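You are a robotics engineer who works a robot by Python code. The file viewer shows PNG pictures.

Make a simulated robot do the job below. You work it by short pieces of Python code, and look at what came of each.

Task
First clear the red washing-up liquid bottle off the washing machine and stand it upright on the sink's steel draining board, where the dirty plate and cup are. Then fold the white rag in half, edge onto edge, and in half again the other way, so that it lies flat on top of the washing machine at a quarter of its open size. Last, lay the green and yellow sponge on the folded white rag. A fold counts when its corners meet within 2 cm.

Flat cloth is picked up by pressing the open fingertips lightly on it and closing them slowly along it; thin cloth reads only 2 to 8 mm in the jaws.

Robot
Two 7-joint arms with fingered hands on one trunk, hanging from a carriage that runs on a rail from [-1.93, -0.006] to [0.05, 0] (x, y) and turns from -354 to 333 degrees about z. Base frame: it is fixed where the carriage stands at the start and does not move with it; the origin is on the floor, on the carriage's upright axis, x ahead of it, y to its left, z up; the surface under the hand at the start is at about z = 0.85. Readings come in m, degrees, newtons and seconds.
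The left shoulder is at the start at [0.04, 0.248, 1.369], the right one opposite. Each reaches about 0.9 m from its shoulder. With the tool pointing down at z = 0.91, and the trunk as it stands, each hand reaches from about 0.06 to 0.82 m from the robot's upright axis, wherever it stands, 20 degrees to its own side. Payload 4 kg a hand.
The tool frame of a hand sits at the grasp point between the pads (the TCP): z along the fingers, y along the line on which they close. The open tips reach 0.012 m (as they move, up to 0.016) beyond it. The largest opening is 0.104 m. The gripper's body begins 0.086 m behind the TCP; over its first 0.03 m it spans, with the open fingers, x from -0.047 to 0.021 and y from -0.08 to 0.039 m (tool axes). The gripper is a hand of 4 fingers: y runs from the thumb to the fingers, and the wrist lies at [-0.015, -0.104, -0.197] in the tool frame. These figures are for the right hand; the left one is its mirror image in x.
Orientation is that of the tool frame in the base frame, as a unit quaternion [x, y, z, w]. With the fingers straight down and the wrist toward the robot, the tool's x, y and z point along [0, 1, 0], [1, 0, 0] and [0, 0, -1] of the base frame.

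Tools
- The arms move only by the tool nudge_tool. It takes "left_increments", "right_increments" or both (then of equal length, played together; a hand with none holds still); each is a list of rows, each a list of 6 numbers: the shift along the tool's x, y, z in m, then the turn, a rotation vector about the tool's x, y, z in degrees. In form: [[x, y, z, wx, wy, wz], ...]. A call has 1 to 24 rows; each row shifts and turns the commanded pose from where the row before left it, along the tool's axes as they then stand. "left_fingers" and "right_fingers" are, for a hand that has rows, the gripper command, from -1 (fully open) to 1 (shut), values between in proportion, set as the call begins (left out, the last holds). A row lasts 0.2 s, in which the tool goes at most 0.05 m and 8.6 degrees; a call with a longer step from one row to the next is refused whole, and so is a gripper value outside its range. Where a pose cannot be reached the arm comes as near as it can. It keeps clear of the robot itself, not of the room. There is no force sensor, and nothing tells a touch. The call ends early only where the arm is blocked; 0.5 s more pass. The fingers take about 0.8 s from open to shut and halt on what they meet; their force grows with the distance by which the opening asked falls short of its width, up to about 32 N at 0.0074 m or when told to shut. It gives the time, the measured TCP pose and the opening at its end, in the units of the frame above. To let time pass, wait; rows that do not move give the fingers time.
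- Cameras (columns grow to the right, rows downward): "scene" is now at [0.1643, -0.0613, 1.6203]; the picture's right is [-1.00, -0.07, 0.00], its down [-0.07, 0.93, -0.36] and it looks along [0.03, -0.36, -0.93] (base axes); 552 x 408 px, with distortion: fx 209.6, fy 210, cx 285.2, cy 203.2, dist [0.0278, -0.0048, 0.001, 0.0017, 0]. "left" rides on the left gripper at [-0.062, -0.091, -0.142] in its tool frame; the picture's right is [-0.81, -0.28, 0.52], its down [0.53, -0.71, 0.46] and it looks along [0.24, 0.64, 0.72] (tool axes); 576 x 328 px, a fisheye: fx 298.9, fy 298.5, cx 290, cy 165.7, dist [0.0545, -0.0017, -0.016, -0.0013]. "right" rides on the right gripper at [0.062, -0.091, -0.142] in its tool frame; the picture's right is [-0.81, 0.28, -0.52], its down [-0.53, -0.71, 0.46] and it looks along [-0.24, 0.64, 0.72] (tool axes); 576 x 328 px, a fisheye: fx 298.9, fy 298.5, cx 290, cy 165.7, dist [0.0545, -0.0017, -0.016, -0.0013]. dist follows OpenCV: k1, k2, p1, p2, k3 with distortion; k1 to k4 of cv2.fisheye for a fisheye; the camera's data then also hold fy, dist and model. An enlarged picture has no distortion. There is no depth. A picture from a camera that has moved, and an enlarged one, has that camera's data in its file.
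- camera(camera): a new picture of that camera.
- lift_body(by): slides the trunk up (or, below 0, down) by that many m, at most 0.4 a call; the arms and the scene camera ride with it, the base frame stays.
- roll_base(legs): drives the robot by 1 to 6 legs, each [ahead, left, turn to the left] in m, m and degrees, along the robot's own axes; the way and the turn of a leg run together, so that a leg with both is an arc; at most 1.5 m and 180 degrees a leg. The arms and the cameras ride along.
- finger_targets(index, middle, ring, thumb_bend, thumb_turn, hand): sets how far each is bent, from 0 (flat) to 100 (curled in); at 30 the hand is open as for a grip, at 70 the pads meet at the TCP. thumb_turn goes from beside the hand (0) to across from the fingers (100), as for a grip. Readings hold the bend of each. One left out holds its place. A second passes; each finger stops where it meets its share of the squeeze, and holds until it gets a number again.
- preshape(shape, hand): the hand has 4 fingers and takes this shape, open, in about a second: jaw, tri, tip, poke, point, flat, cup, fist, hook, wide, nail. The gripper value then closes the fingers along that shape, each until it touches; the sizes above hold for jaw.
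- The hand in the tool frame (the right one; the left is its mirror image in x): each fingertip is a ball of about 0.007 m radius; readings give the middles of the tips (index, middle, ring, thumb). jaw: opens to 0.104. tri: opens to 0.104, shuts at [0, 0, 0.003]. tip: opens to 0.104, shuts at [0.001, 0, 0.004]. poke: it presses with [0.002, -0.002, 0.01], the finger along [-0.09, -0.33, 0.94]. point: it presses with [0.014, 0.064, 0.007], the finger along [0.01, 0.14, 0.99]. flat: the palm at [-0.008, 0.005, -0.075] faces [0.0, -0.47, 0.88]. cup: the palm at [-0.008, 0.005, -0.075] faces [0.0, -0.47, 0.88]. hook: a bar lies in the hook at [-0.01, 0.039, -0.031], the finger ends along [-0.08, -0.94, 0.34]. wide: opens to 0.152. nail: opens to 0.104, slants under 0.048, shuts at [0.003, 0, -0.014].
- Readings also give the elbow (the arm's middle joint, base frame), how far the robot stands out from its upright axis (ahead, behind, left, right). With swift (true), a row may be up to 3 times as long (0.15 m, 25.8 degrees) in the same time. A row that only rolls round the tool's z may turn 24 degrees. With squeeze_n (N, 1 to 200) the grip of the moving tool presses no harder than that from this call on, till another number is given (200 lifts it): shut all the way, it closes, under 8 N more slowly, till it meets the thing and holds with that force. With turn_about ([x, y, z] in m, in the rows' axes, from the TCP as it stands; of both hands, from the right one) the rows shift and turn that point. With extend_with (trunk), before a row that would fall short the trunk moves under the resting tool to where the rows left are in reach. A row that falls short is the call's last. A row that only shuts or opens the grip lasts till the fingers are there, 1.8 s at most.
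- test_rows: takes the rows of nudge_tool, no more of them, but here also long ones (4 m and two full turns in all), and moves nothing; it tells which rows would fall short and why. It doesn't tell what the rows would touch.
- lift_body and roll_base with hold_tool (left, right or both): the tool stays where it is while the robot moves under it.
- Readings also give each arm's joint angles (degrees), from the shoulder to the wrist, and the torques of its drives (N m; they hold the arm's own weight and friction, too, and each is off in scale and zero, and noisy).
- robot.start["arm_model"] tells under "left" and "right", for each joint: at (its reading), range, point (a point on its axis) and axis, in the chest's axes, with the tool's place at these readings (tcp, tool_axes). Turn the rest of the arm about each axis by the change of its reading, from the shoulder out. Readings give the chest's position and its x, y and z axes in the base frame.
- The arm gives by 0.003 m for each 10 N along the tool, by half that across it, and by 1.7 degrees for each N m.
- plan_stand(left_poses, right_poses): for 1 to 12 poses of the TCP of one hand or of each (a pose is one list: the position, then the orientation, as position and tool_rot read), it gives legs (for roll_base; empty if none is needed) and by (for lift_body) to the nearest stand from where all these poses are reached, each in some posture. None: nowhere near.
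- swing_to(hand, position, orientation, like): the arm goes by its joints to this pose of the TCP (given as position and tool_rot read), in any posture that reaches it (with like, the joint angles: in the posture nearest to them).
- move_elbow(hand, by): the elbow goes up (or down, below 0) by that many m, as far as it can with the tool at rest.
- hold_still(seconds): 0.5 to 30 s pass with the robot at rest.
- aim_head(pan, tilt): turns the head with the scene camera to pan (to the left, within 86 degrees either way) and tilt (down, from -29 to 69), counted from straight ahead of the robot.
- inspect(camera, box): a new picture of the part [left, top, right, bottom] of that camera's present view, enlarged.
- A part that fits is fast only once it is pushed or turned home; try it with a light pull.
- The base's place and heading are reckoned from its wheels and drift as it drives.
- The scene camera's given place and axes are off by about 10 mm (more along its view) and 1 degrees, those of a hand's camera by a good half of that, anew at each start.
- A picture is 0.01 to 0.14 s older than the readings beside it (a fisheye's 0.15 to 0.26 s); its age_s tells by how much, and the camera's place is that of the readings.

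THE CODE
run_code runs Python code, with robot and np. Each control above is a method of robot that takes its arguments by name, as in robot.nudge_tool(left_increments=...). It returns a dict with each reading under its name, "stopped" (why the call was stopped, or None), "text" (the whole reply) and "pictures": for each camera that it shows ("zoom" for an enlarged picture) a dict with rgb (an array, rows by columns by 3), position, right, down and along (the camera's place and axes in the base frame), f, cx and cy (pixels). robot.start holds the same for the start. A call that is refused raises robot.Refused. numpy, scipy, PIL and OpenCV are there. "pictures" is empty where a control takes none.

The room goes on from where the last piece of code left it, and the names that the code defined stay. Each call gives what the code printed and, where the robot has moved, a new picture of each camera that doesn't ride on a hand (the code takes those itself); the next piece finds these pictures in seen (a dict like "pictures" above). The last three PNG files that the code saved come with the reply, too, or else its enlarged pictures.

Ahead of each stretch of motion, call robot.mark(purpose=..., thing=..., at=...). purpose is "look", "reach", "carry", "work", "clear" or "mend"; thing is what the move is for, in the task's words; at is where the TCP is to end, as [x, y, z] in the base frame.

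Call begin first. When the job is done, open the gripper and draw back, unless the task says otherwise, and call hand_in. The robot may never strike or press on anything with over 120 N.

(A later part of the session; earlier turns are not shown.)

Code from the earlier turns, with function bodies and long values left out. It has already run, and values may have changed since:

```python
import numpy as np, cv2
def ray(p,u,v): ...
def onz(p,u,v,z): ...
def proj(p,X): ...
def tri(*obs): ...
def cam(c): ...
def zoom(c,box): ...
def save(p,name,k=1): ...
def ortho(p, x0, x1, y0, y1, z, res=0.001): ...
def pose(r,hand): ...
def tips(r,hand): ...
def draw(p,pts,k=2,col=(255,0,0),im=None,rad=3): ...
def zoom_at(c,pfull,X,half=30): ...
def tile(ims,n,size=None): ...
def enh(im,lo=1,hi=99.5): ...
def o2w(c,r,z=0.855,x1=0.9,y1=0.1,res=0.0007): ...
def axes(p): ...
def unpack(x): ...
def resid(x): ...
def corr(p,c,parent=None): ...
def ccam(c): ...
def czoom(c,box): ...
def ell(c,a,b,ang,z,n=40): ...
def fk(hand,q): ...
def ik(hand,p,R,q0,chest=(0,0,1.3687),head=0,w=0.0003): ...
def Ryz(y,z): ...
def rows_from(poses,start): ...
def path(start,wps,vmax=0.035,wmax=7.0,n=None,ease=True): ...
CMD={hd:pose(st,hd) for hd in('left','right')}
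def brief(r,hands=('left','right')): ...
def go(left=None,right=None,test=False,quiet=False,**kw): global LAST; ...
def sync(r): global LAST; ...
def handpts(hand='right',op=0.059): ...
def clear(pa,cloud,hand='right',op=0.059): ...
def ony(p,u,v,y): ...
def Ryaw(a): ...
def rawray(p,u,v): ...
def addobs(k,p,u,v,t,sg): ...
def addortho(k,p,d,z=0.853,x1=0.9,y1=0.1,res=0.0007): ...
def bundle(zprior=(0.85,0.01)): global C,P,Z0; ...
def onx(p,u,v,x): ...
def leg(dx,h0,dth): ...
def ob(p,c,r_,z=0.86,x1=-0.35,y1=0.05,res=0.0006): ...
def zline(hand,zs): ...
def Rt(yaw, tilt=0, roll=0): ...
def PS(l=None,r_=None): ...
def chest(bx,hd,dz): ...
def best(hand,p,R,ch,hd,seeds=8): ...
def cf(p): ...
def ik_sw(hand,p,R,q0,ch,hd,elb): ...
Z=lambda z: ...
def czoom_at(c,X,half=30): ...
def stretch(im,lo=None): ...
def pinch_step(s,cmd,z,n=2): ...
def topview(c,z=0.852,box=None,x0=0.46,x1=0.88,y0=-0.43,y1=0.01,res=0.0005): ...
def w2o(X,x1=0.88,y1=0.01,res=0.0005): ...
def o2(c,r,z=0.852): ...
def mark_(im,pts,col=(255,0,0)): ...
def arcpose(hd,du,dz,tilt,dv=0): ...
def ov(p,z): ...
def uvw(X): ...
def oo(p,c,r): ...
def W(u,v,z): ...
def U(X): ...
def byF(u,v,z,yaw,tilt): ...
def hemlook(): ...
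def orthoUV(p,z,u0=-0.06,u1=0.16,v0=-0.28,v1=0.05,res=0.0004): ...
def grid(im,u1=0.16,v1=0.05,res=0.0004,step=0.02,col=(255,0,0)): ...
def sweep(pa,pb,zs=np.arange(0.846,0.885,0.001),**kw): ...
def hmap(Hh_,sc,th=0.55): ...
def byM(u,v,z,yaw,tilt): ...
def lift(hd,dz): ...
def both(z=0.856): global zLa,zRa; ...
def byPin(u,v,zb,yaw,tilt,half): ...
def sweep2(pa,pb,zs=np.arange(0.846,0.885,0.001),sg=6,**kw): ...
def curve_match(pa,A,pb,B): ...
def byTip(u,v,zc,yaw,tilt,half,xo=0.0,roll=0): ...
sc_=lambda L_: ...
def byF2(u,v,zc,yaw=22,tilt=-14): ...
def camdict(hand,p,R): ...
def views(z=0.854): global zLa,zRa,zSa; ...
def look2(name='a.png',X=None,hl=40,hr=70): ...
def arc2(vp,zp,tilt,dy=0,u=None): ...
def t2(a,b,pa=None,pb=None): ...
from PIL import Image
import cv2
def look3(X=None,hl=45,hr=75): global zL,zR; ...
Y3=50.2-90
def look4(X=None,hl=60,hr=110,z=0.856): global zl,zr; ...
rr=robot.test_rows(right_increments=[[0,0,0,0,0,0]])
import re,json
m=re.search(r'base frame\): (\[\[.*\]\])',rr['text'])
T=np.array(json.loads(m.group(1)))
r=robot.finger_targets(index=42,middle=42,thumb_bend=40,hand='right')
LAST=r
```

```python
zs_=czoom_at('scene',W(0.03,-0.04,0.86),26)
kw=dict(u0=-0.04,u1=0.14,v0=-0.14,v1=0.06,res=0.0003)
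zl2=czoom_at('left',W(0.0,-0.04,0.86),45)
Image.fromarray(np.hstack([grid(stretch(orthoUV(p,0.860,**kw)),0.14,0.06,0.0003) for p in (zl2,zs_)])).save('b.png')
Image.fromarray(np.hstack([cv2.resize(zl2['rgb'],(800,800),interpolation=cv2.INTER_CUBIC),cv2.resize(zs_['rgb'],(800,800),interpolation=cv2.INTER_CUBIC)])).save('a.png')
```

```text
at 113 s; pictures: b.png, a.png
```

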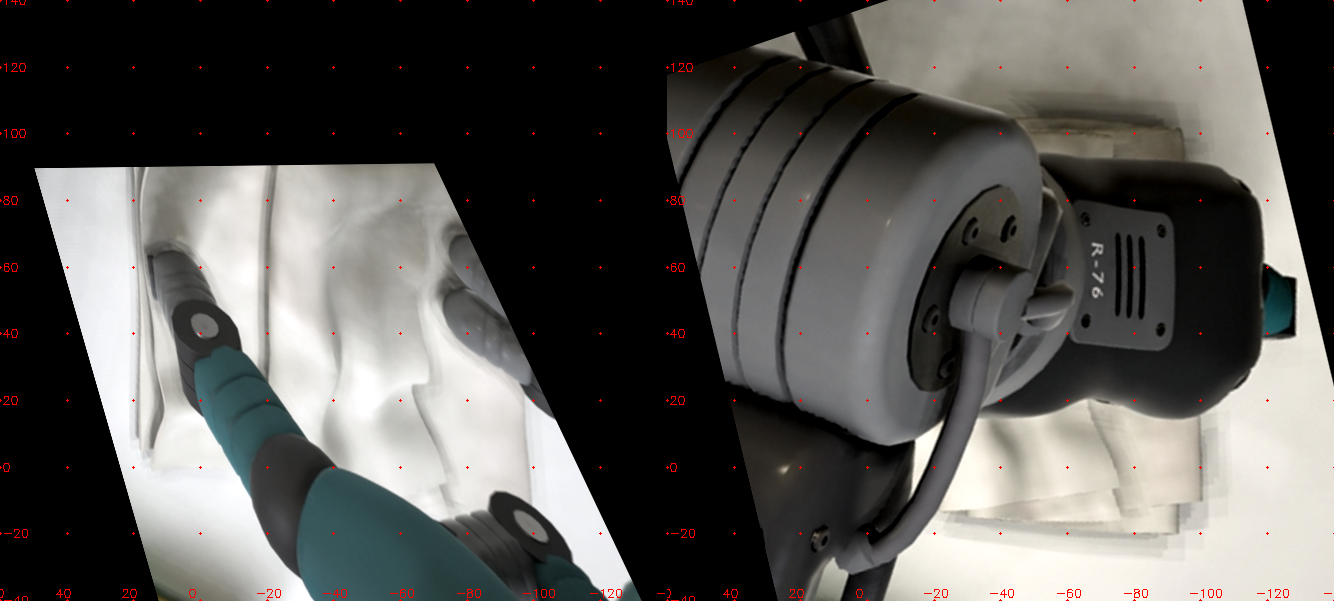

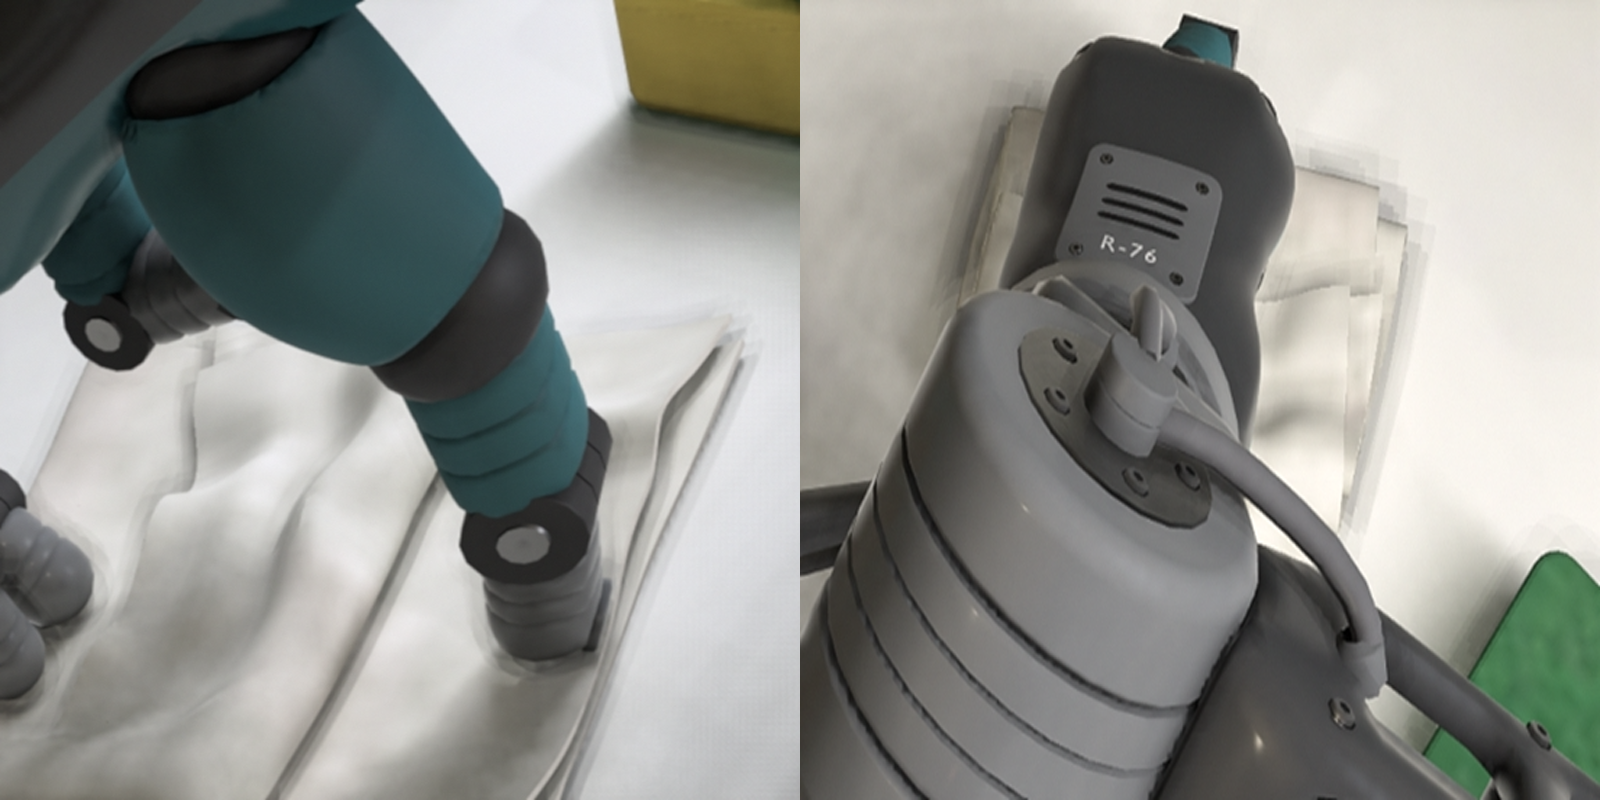

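```python
r=robot.finger_targets(thumb_bend=32,hand='right'); LAST=r
print(r['stopped'],r['right_bend'],r['right_width'],r['right_position'])
look4(W(0.055,-0.035,0.87),64,120)
```

```text
None [42.0, 42.0, 99.0, 33.0, 100.0] 0.0836 [0.5189, -0.1425, 0.8635]
tips [array([ 0.0597, -0.0832,  0.8616]), array([ 0.0429, -0.0842,  0.8618]), array([ 0.0295, -0.0304,  0.9245]), array([0.0495, 0.0154, 0.8581])]
at 114 s; pictures: scene, b.png, a.png
```

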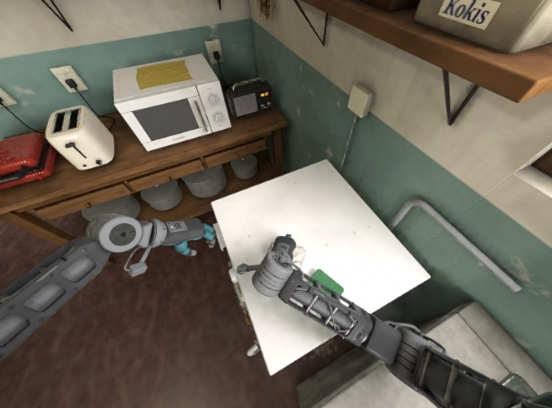

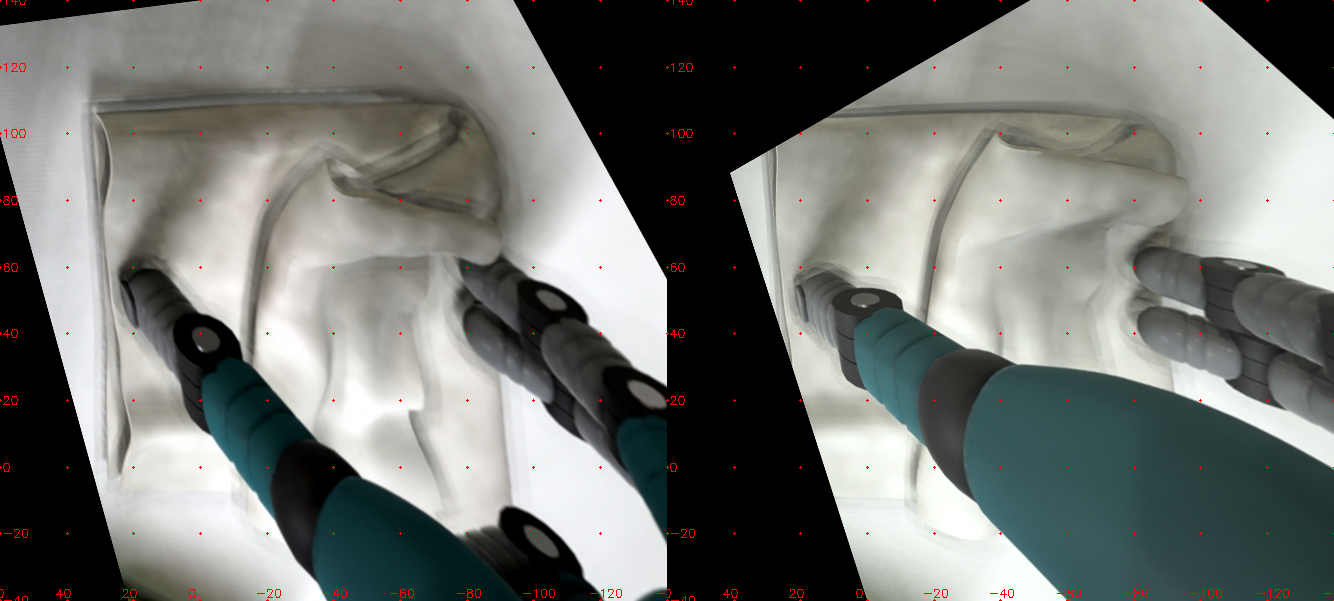

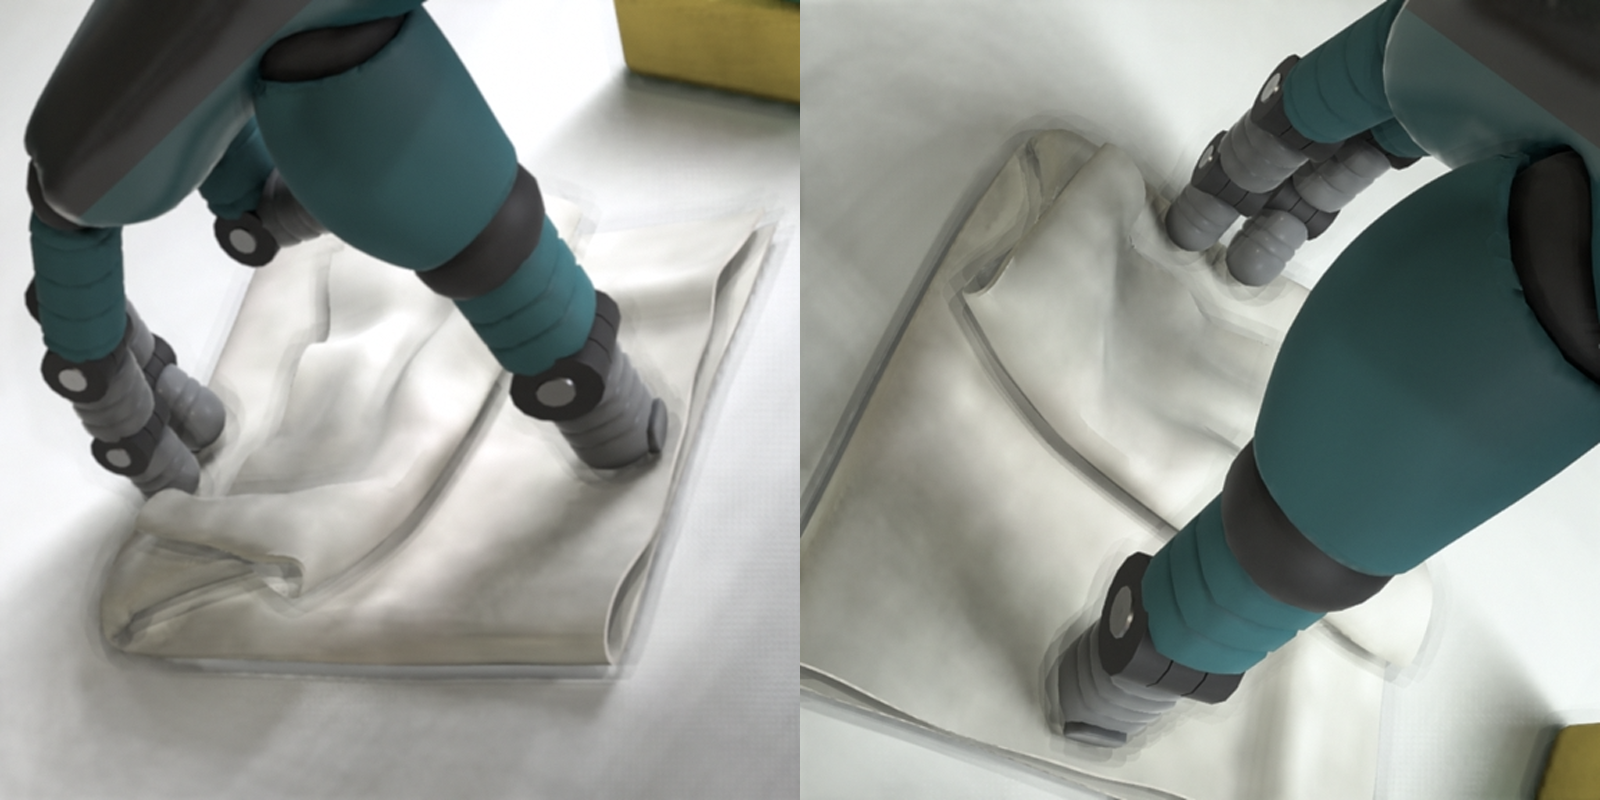

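```python
p0,R0=CMD['right']
P=[(p0+np.array([0,0,dz]),R0) for dz in (0.004,0.010,0.018,0.024)]
r=go(right=P+[P[-1]])
look4(W(0.055,-0.035,0.87),64,110)
```

```text
t 115.1 stopped None base [0.0483, 0.0002, -4.4] chest [0.0434, 0.0001, 1.2694]
right [ 0.5182 -0.1415  0.8867] err [-0.0018  0.0009 -0.0013] 0.15 w 0.0846 q [13.6, 8.5, -38.9, 110.1, -23.3, -102.6, 66.2] elbow [0.1611, -0.2865, 0.9599]
tips [array([ 0.06  , -0.0821,  0.8849]), array([ 0.0432, -0.0831,  0.885 ]), array([ 0.0299, -0.0291,  0.9477]), array([0.0495, 0.0169, 0.8821])]
at 115 s; pictures: scene, b.png, a.png
```

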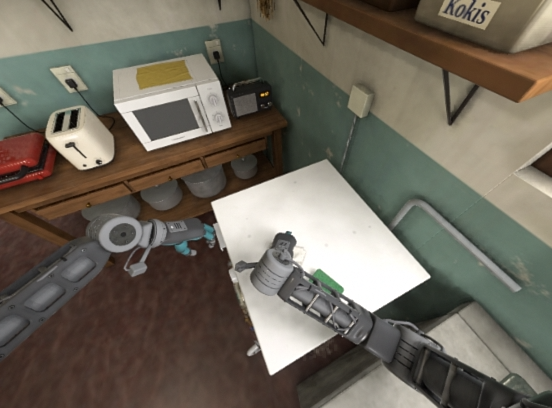

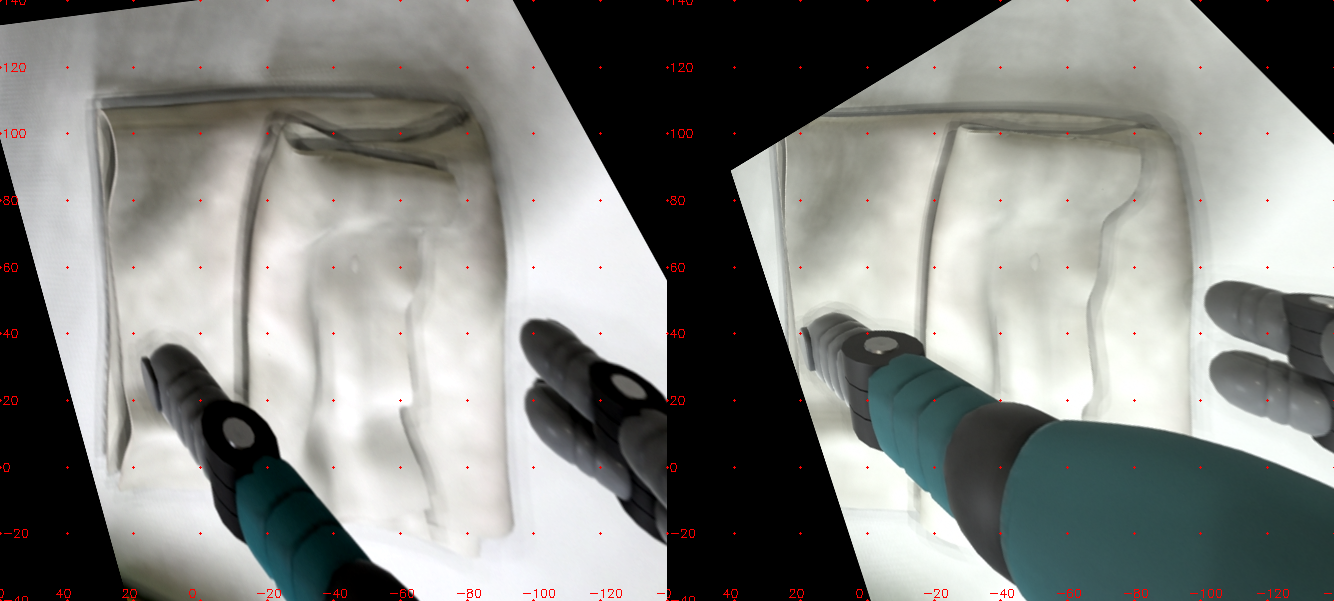

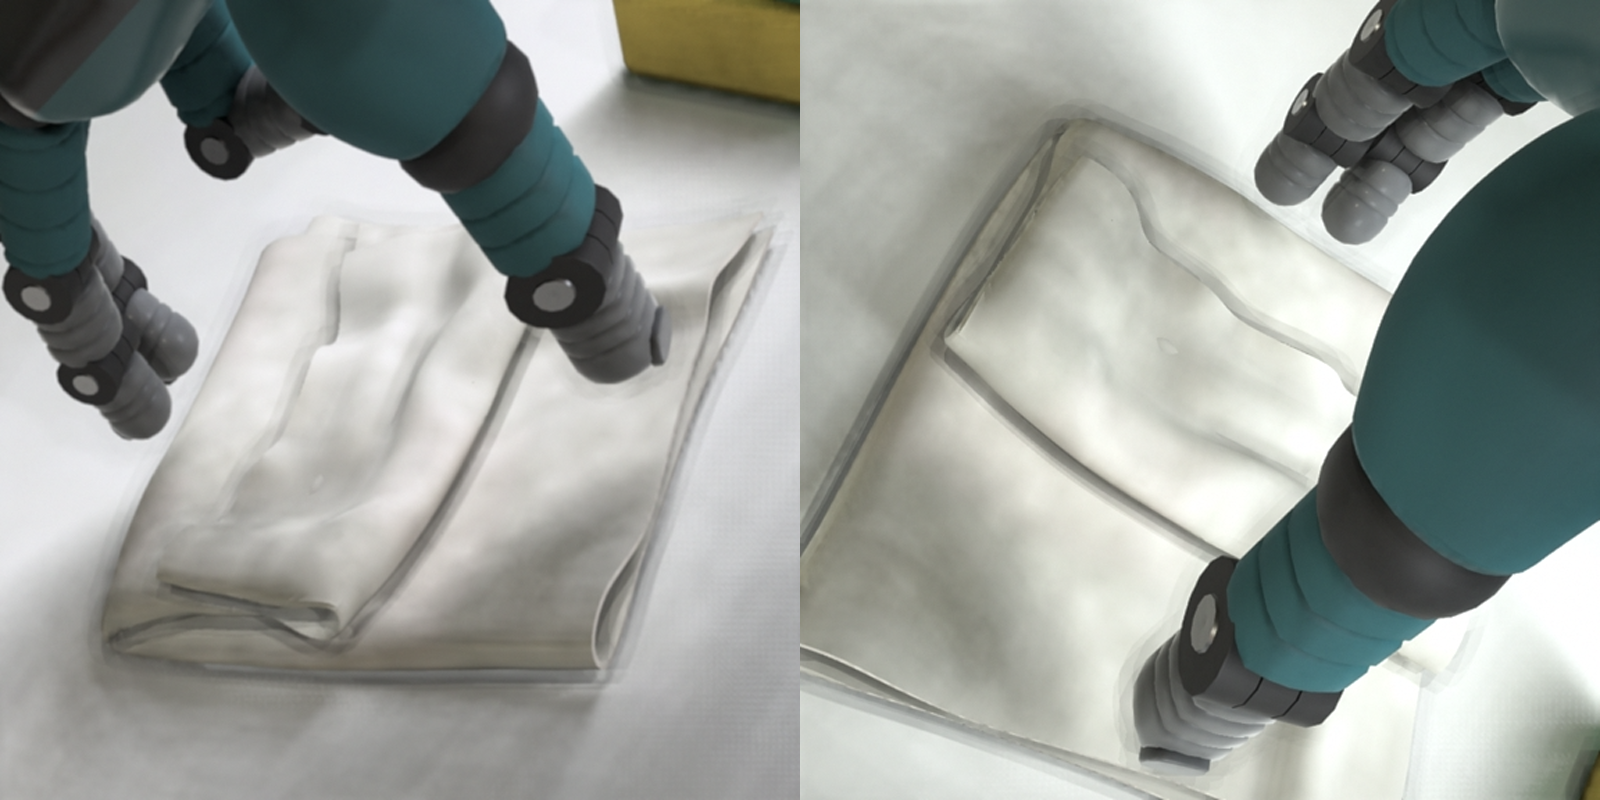

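```python
wps=[(W(0.049,-0.060,0.888),Rt(Y3,-2)),(W(0.048,-0.074,0.882),Rt(Y3,-5)),(W(0.048,-0.0745,0.8665),Rt(Y3,-5))]
P=path(CMD['right'],wps,vmax=0.009,wmax=2.5)
print(len(P))
robot.mark(purpose='mend',thing='white rag',at=[float(x) for x in P[-1][0]])
r=go(right=P+[P[-1]],right_fingers=0.97,squeeze_n=12)
look4(W(0.055,-0.04,0.87),60,110)
```

```text
7
t 117.2 stopped None base [0.0483, 0.0002, -4.4] chest [0.0434, 0.0001, 1.2698]
right [ 0.5407 -0.1719  0.867 ] err [-0.001  -0.0024  0.0005] 0.24 w 0.0249 q [17.3, 11.9, -34.4, 104.7, -10.6, -100.2, 65.6] elbow [0.1778, -0.3094, 0.9697]
tips [array([ 0.0547, -0.09  ,  0.8619]), array([ 0.0369, -0.0889,  0.8623]), array([ 0.0212, -0.0726,  0.9225]), array([ 0.0451, -0.0492,  0.8667])]
at 119 s; pictures: scene, b.png, a.png
```

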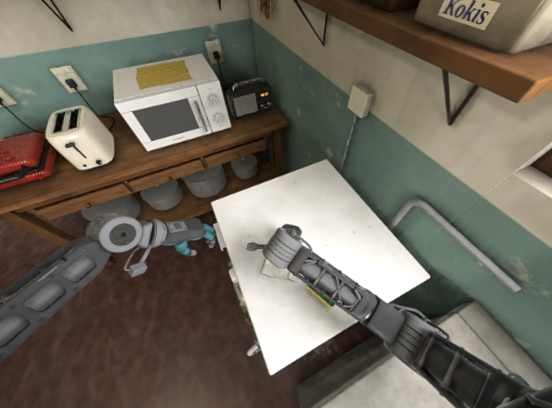

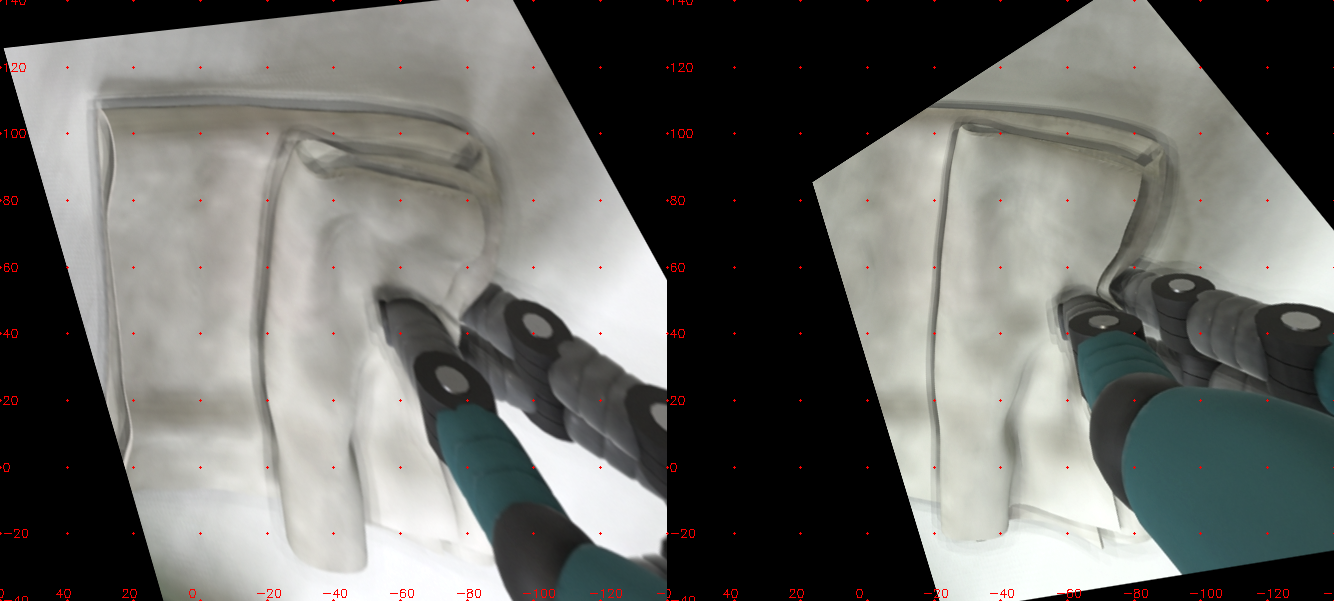

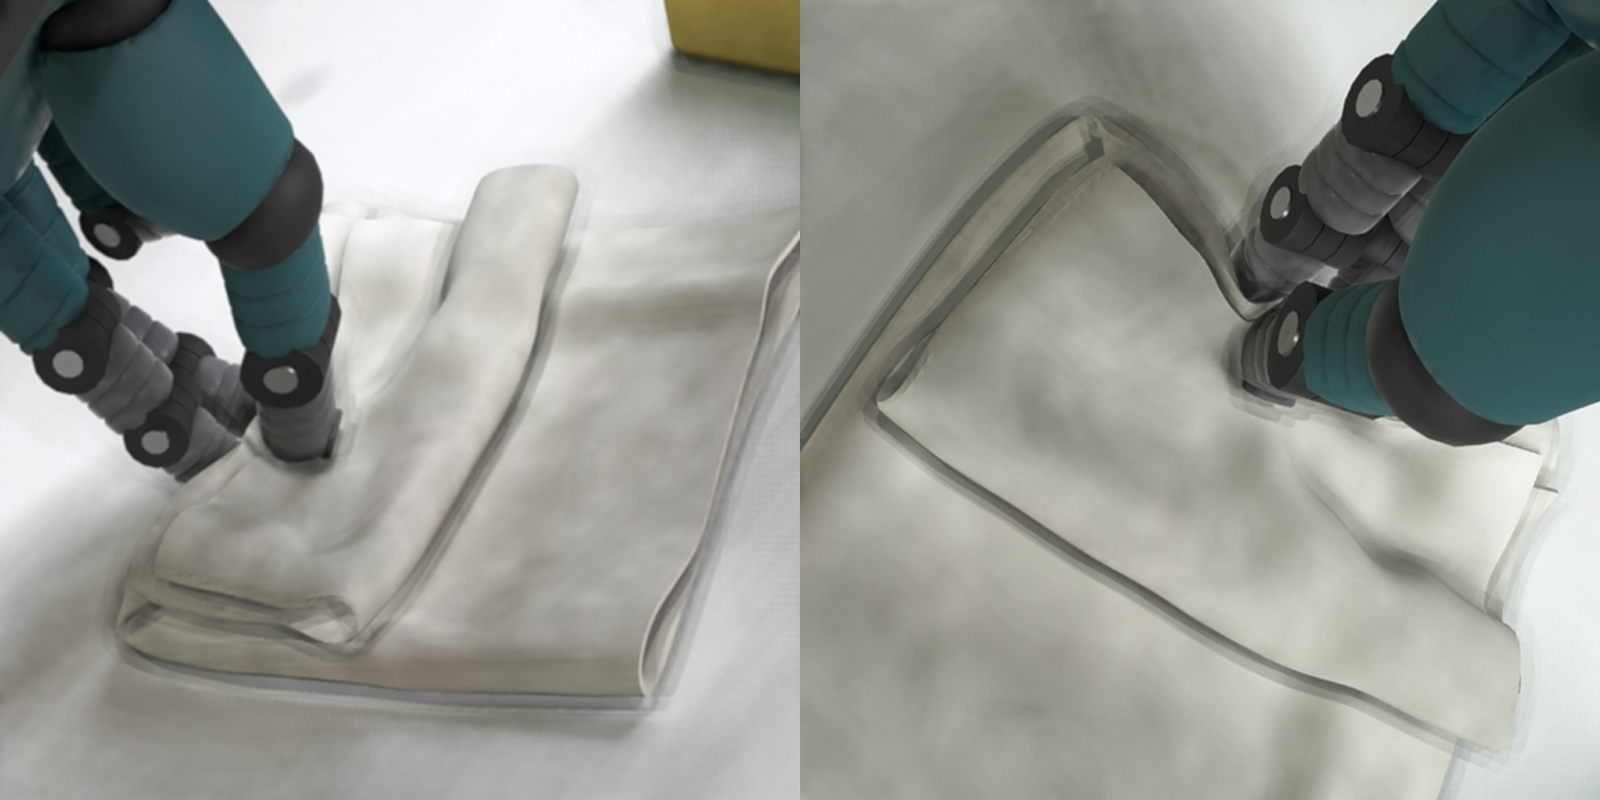

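```python
def nowtips():
    rr=robot.test_rows(right_increments=[[0,0,0,0,0,0]])
    m=re.search(r'base frame\): (\[\[.*\]\])',rr['text']); T=np.array(json.loads(m.group(1)))
    print([np.round(U(t),4) for t in T]); return T
T=nowtips()
look3(W(0.05,-0.07,0.862),22,38)
```

```text
[array([ 0.0564, -0.0744,  0.861 ]), array([ 0.0379, -0.0756,  0.86  ]), array([ 0.0219, -0.072 ,  0.928 ]), array([ 0.0468, -0.0629,  0.862 ])]
tips [array([ 0.0547, -0.09  ,  0.8619]), array([ 0.0369, -0.0889,  0.8623]), array([ 0.0212, -0.0726,  0.9225]), array([ 0.0451, -0.0492,  0.8667])]
at 119 s; pictures: scene, a.png
```

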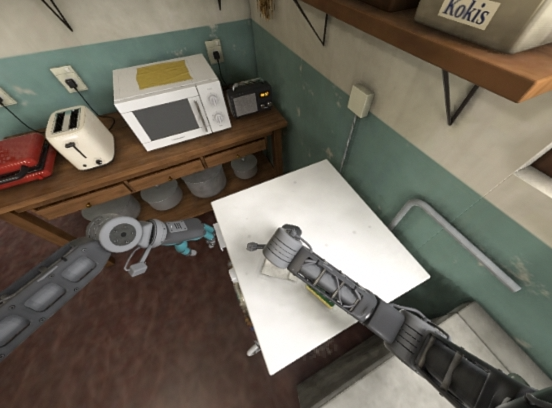

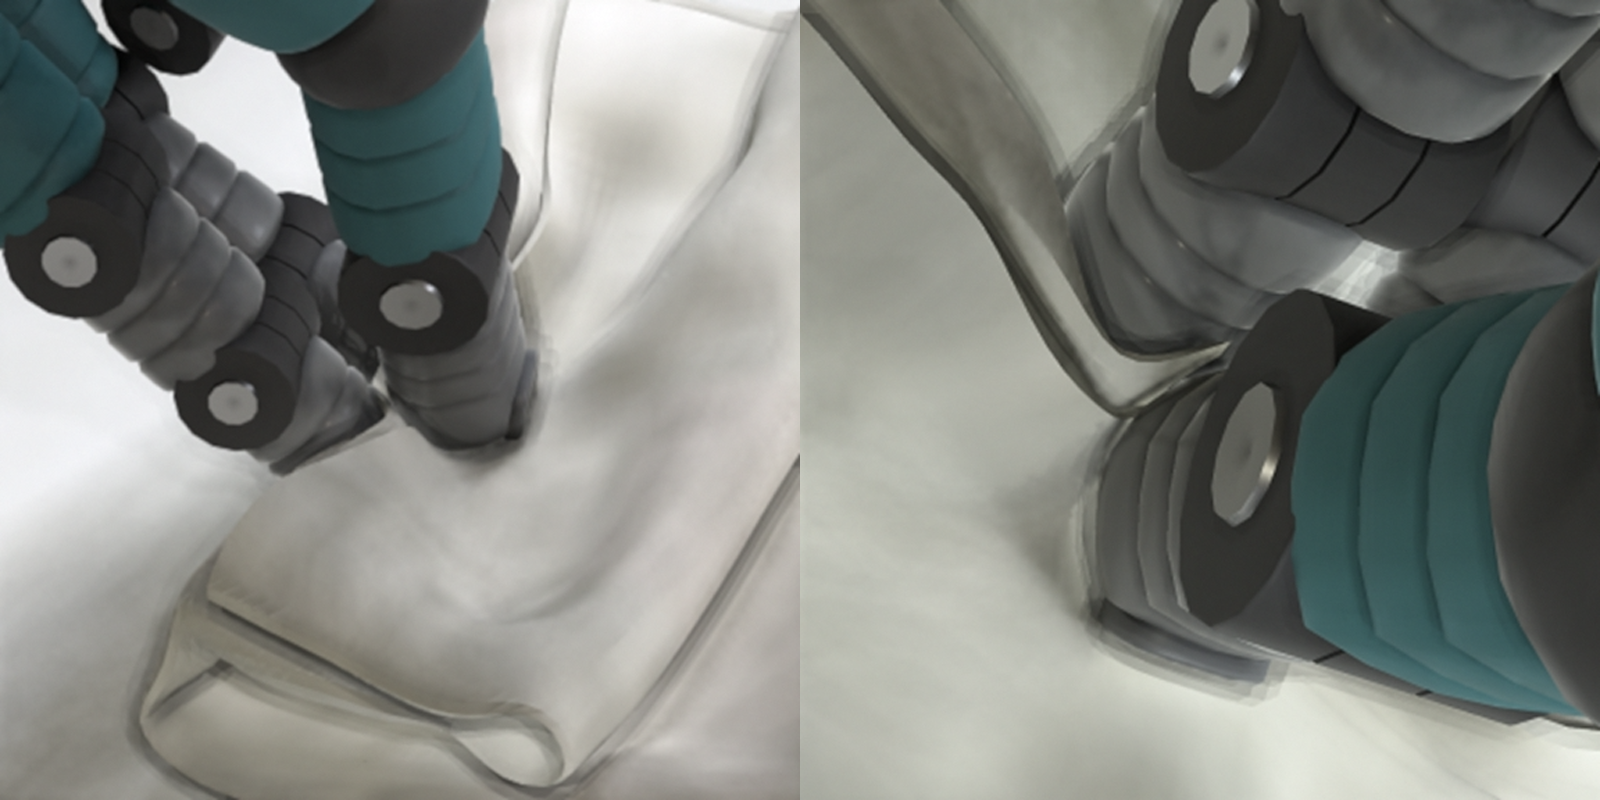

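```python
r=robot.finger_targets(index=67,middle=67,thumb_bend=55,hand='right'); LAST=r
print(r['stopped'],r['right_bend'],r['right_width'],r['right_position'])
look4(W(0.055,-0.04,0.87),60,110)
```

```text
None [62.0, 67.0, 100.0, 58.0, 100.0] 0.025 [0.5405, -0.1717, 0.867]
tips [array([ 0.0529, -0.0857,  0.8605]), array([ 0.0346, -0.0851,  0.862 ]), array([ 0.0202, -0.0744,  0.9319]), array([ 0.0429, -0.0476,  0.8652])]
at 120 s; pictures: scene, b.png, a.png
```

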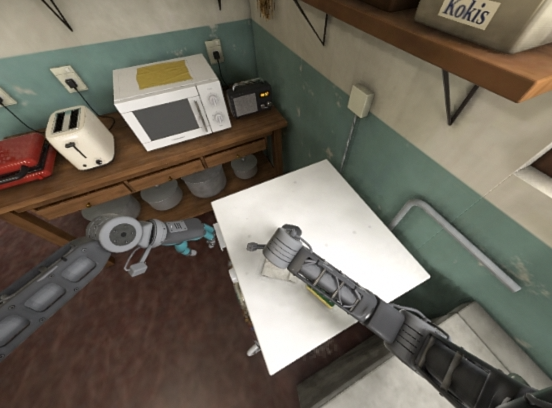

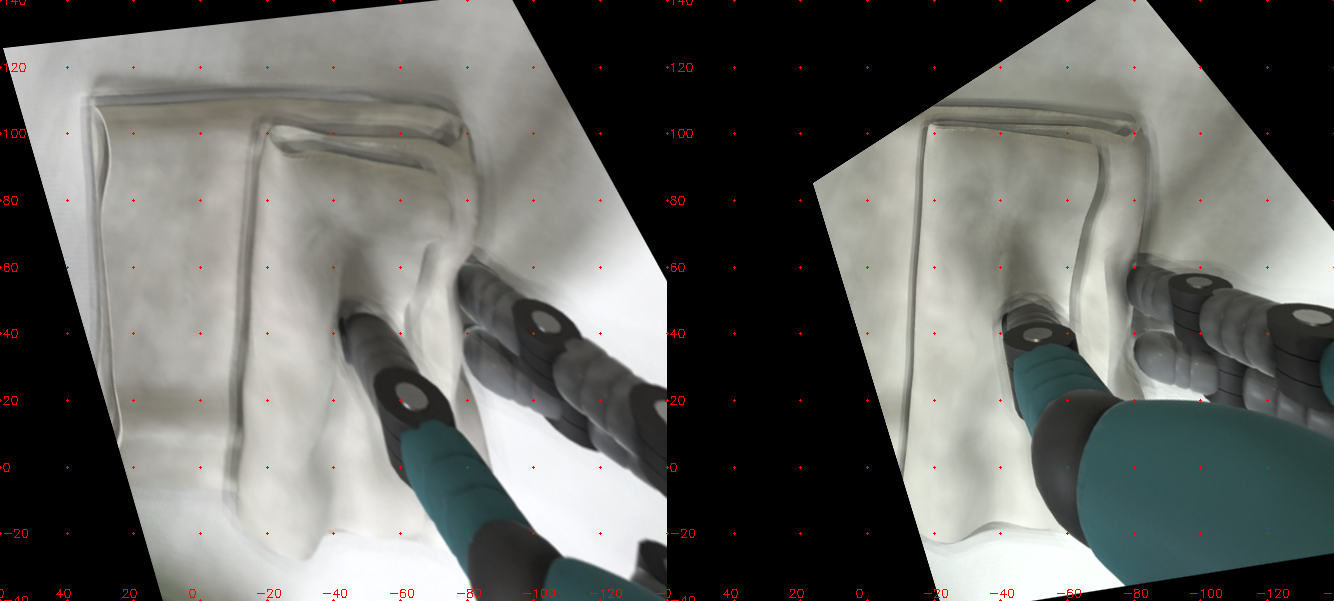

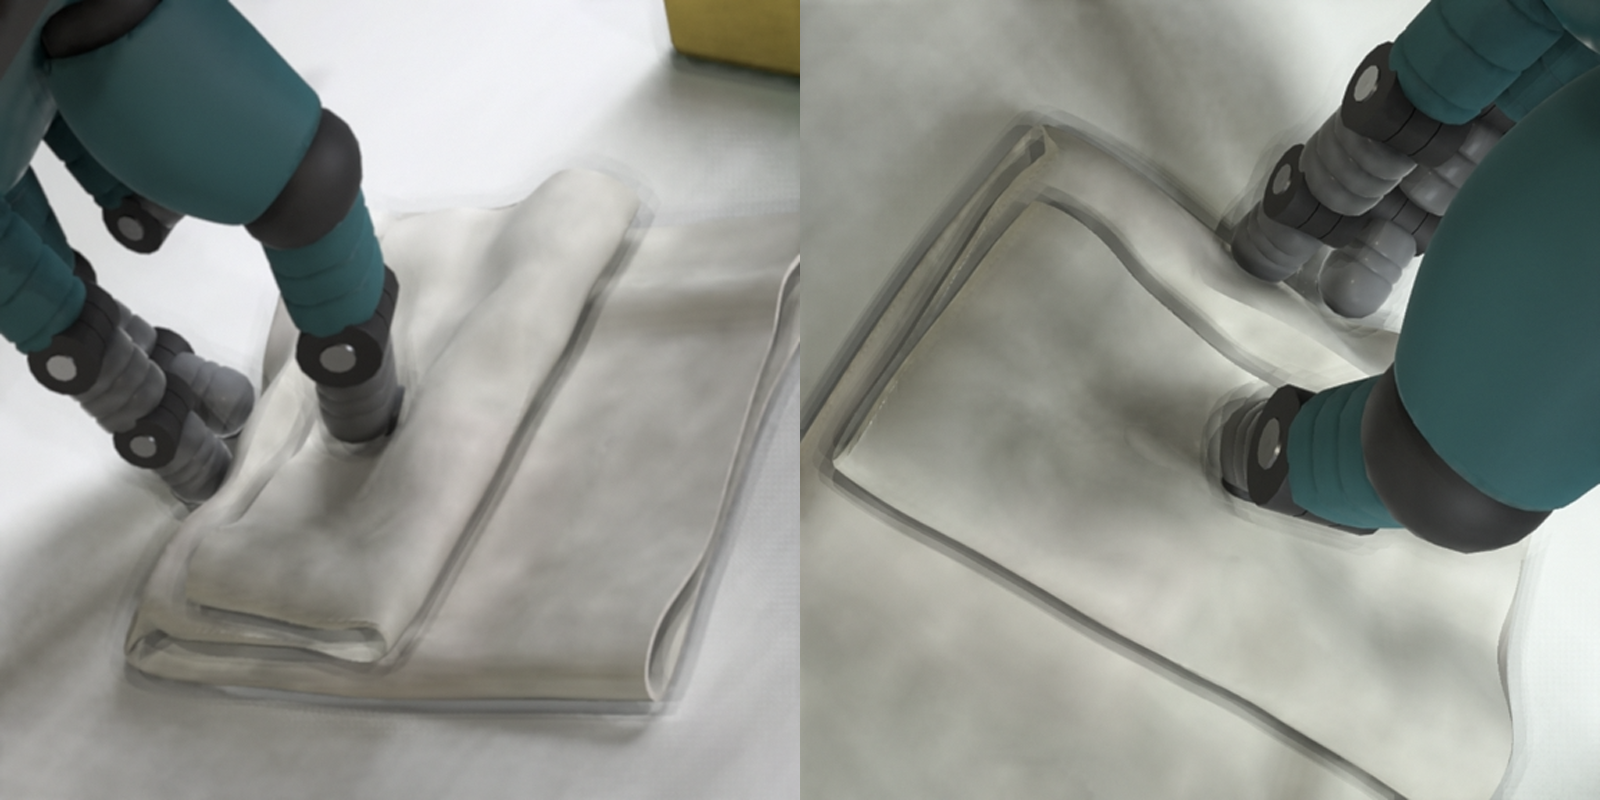

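```python
P=[(W(0.048,-0.0745,0.872),Rt(Y3,-5)),(W(0.048,-0.073,0.879),Rt(Y3,-5)),(W(0.049,-0.067,0.884),Rt(Y3,-5)),(W(0.050,-0.062,0.885),Rt(Y3,-5))]
r=go(right=P+[P[-1]])
look4(W(0.055,-0.035,0.87),60,110)
```

```text
t 121.8 stopped None base [0.0483, 0.0002, -4.4] chest [0.0434, 0.0002, 1.2698]
right [ 0.5307 -0.1617  0.8851] err [-0.0026 -0.0017  0.0001] 0.37 w 0.0259 q [17.6, 11.0, -35.0, 107.4, -11.4, -103.7, 65.3] elbow [0.1811, -0.3045, 0.9701]
tips [array([ 0.0525, -0.0731,  0.8769]), array([ 0.036 , -0.0712,  0.8801]), array([ 0.0215, -0.0603,  0.9499]), array([ 0.0441, -0.034 ,  0.8855])]
at 122 s; pictures: scene, b.png, a.png
```

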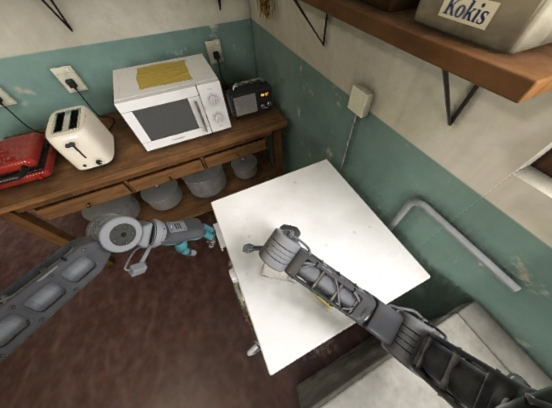

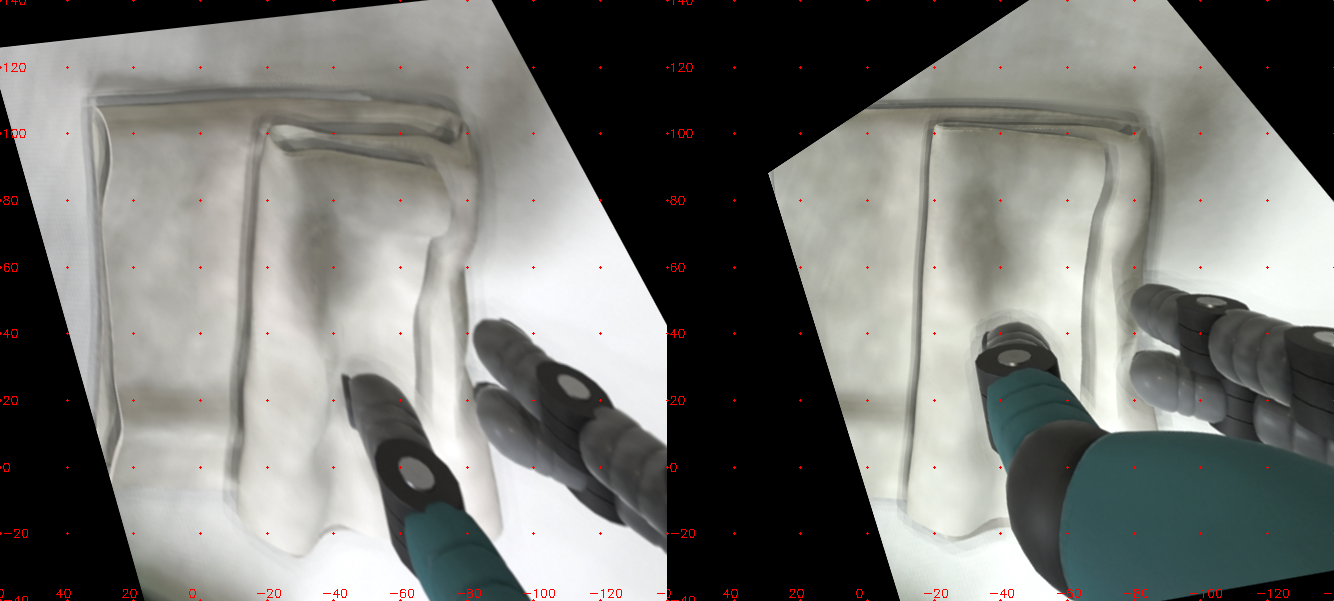

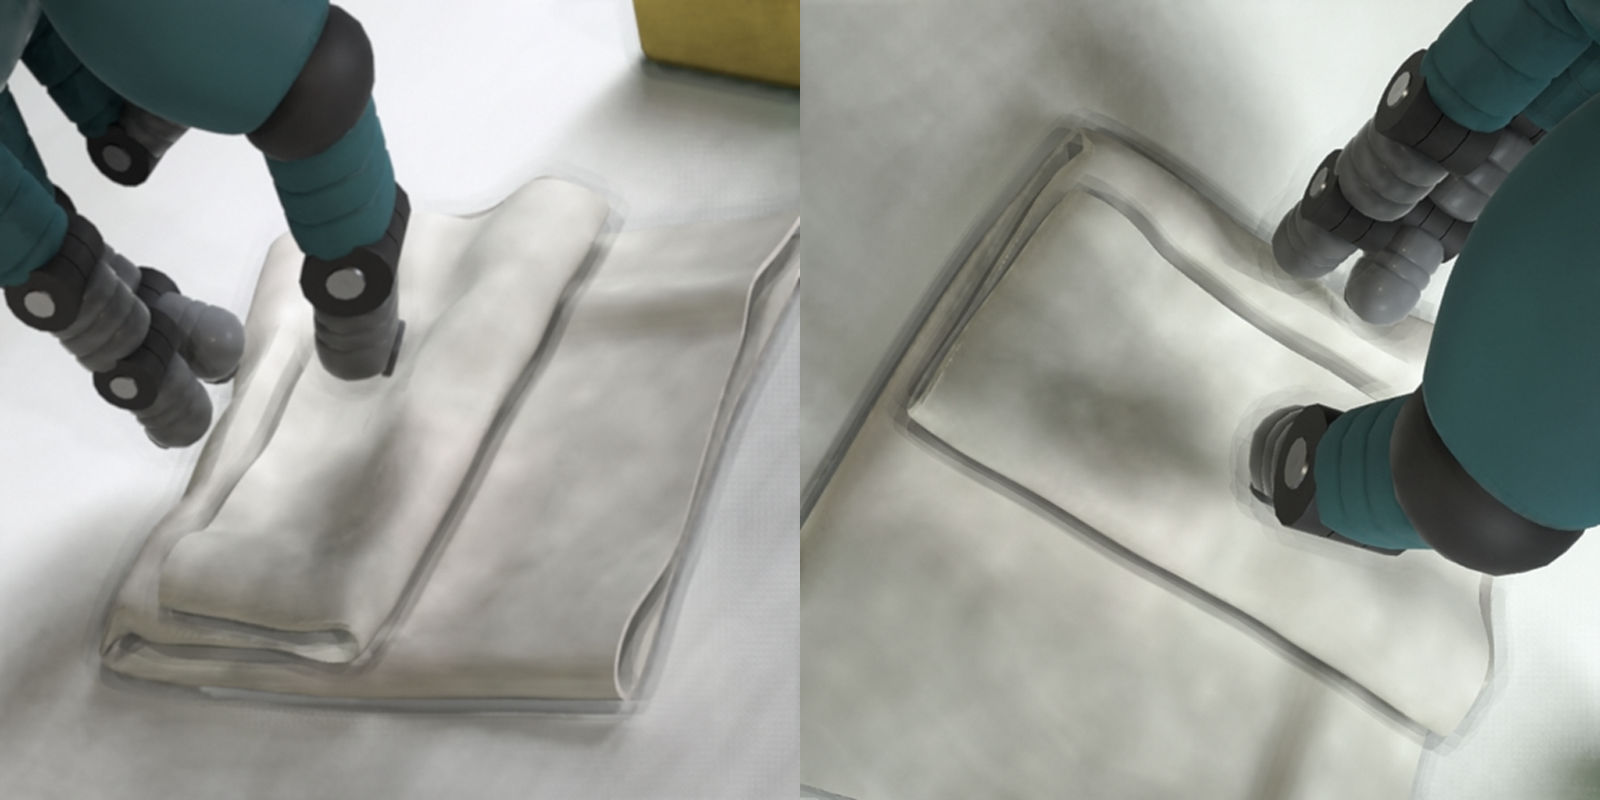

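```python
r=robot.finger_targets(index=68,middle=68,thumb_bend=68,hand='right'); LAST=r
print(r['stopped'],r['right_bend'],r['right_width'],r['right_fingertips'])
T=nowtips()
```

```text
None [57.0, 68.0, 100.0, 68.0, 100.0] 0.014 [[0.0064, 0.0167, 0.0072], [-0.0107, 0.0101, 0.0042], [-0.0253, -0.0062, -0.0646], [-0.0007, -0.0099, 0.0027]]
[array([ 0.0548, -0.0771,  0.876 ]), array([ 0.0376, -0.0706,  0.879 ]), array([ 0.0243, -0.0609,  0.949 ]), array([ 0.0486, -0.051 ,  0.882 ])]
at 123 s; pictures: scene
```

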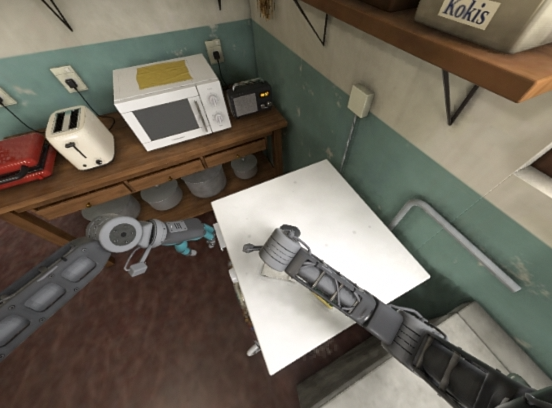

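```python
print(r['text'][:1500])
look3(W(0.048,-0.072,0.895),36,70)
```

```text
time_s: 123.0
left_position: [0.6137, 0.0683, 0.9591]
left_tool_rot: [0.996, 0.089, 0.001, 0.003]
left_width: 0.0356
left_shape: tri
left_bend: [57.0, 57.0, 95.0, 56.0, 100.0]
left_fingertips: [[-0.0085, 0.0238, 0.0044], [0.0089, 0.0246, 0.0039], [0.0248, -0.0067, -0.0544], [-0.0001, -0.0247, 0.0024]]
left_joint angles: [75.0, 43.4, -86.4, 89.3, 101.2, -51.5, -38.0]
left_joint torques: [17.24, 0.66, 8.07, 1.19, 0.32, 0.48, 0.01]
left_elbow: [0.3645, 0.4231, 1.2039]
right_position: [0.5307, -0.1619, 0.885]
right_tool_rot: [0.905, 0.424, -0.018, -0.038]
right_width: 0.014
right_shape: fingers
right_bend: [57.0, 68.0, 100.0, 68.0, 100.0]
right_fingertips: [[0.0064, 0.0167, 0.0072], [-0.0107, 0.0101, 0.0042], [-0.0253, -0.0062, -0.0646], [-0.0007, -0.0099, 0.0027]]
right_joint angles: [17.6, 11.0, -35.0, 107.4, -11.4, -103.7, 65.3]
right_joint torques: [11.13, -1.36, 3.0, 5.87, -0.49, 0.22, -0.09]
right_elbow: [0.1811, -0.3045, 0.9701]
trunk travel left (down, up): [-0.39, 0.373]
robot x, y, heading: [0.0483, 0.0002, -4.4]
stands out: [0.615, 0.094, 0.52, 0.362]
chest position: [0.0434, 0.0001, 1.2698]
chest axes: [[0.997, -0.0776, 0.0], [0.0776, 0.997, 0.0], [0.0, 0.0, 1.0]]
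head pan, tilt: [-21.9, 55.1]
tips [array([ 0.0532, -0.0772,  0.8764]), array([ 0.0361, -0.0709,  0.88  ]), array([ 0.0216, -0.0605,  0.9499]), array([ 0.0461, -0.0511,  0.8831])]
at 123 s; pictures: a.png
```

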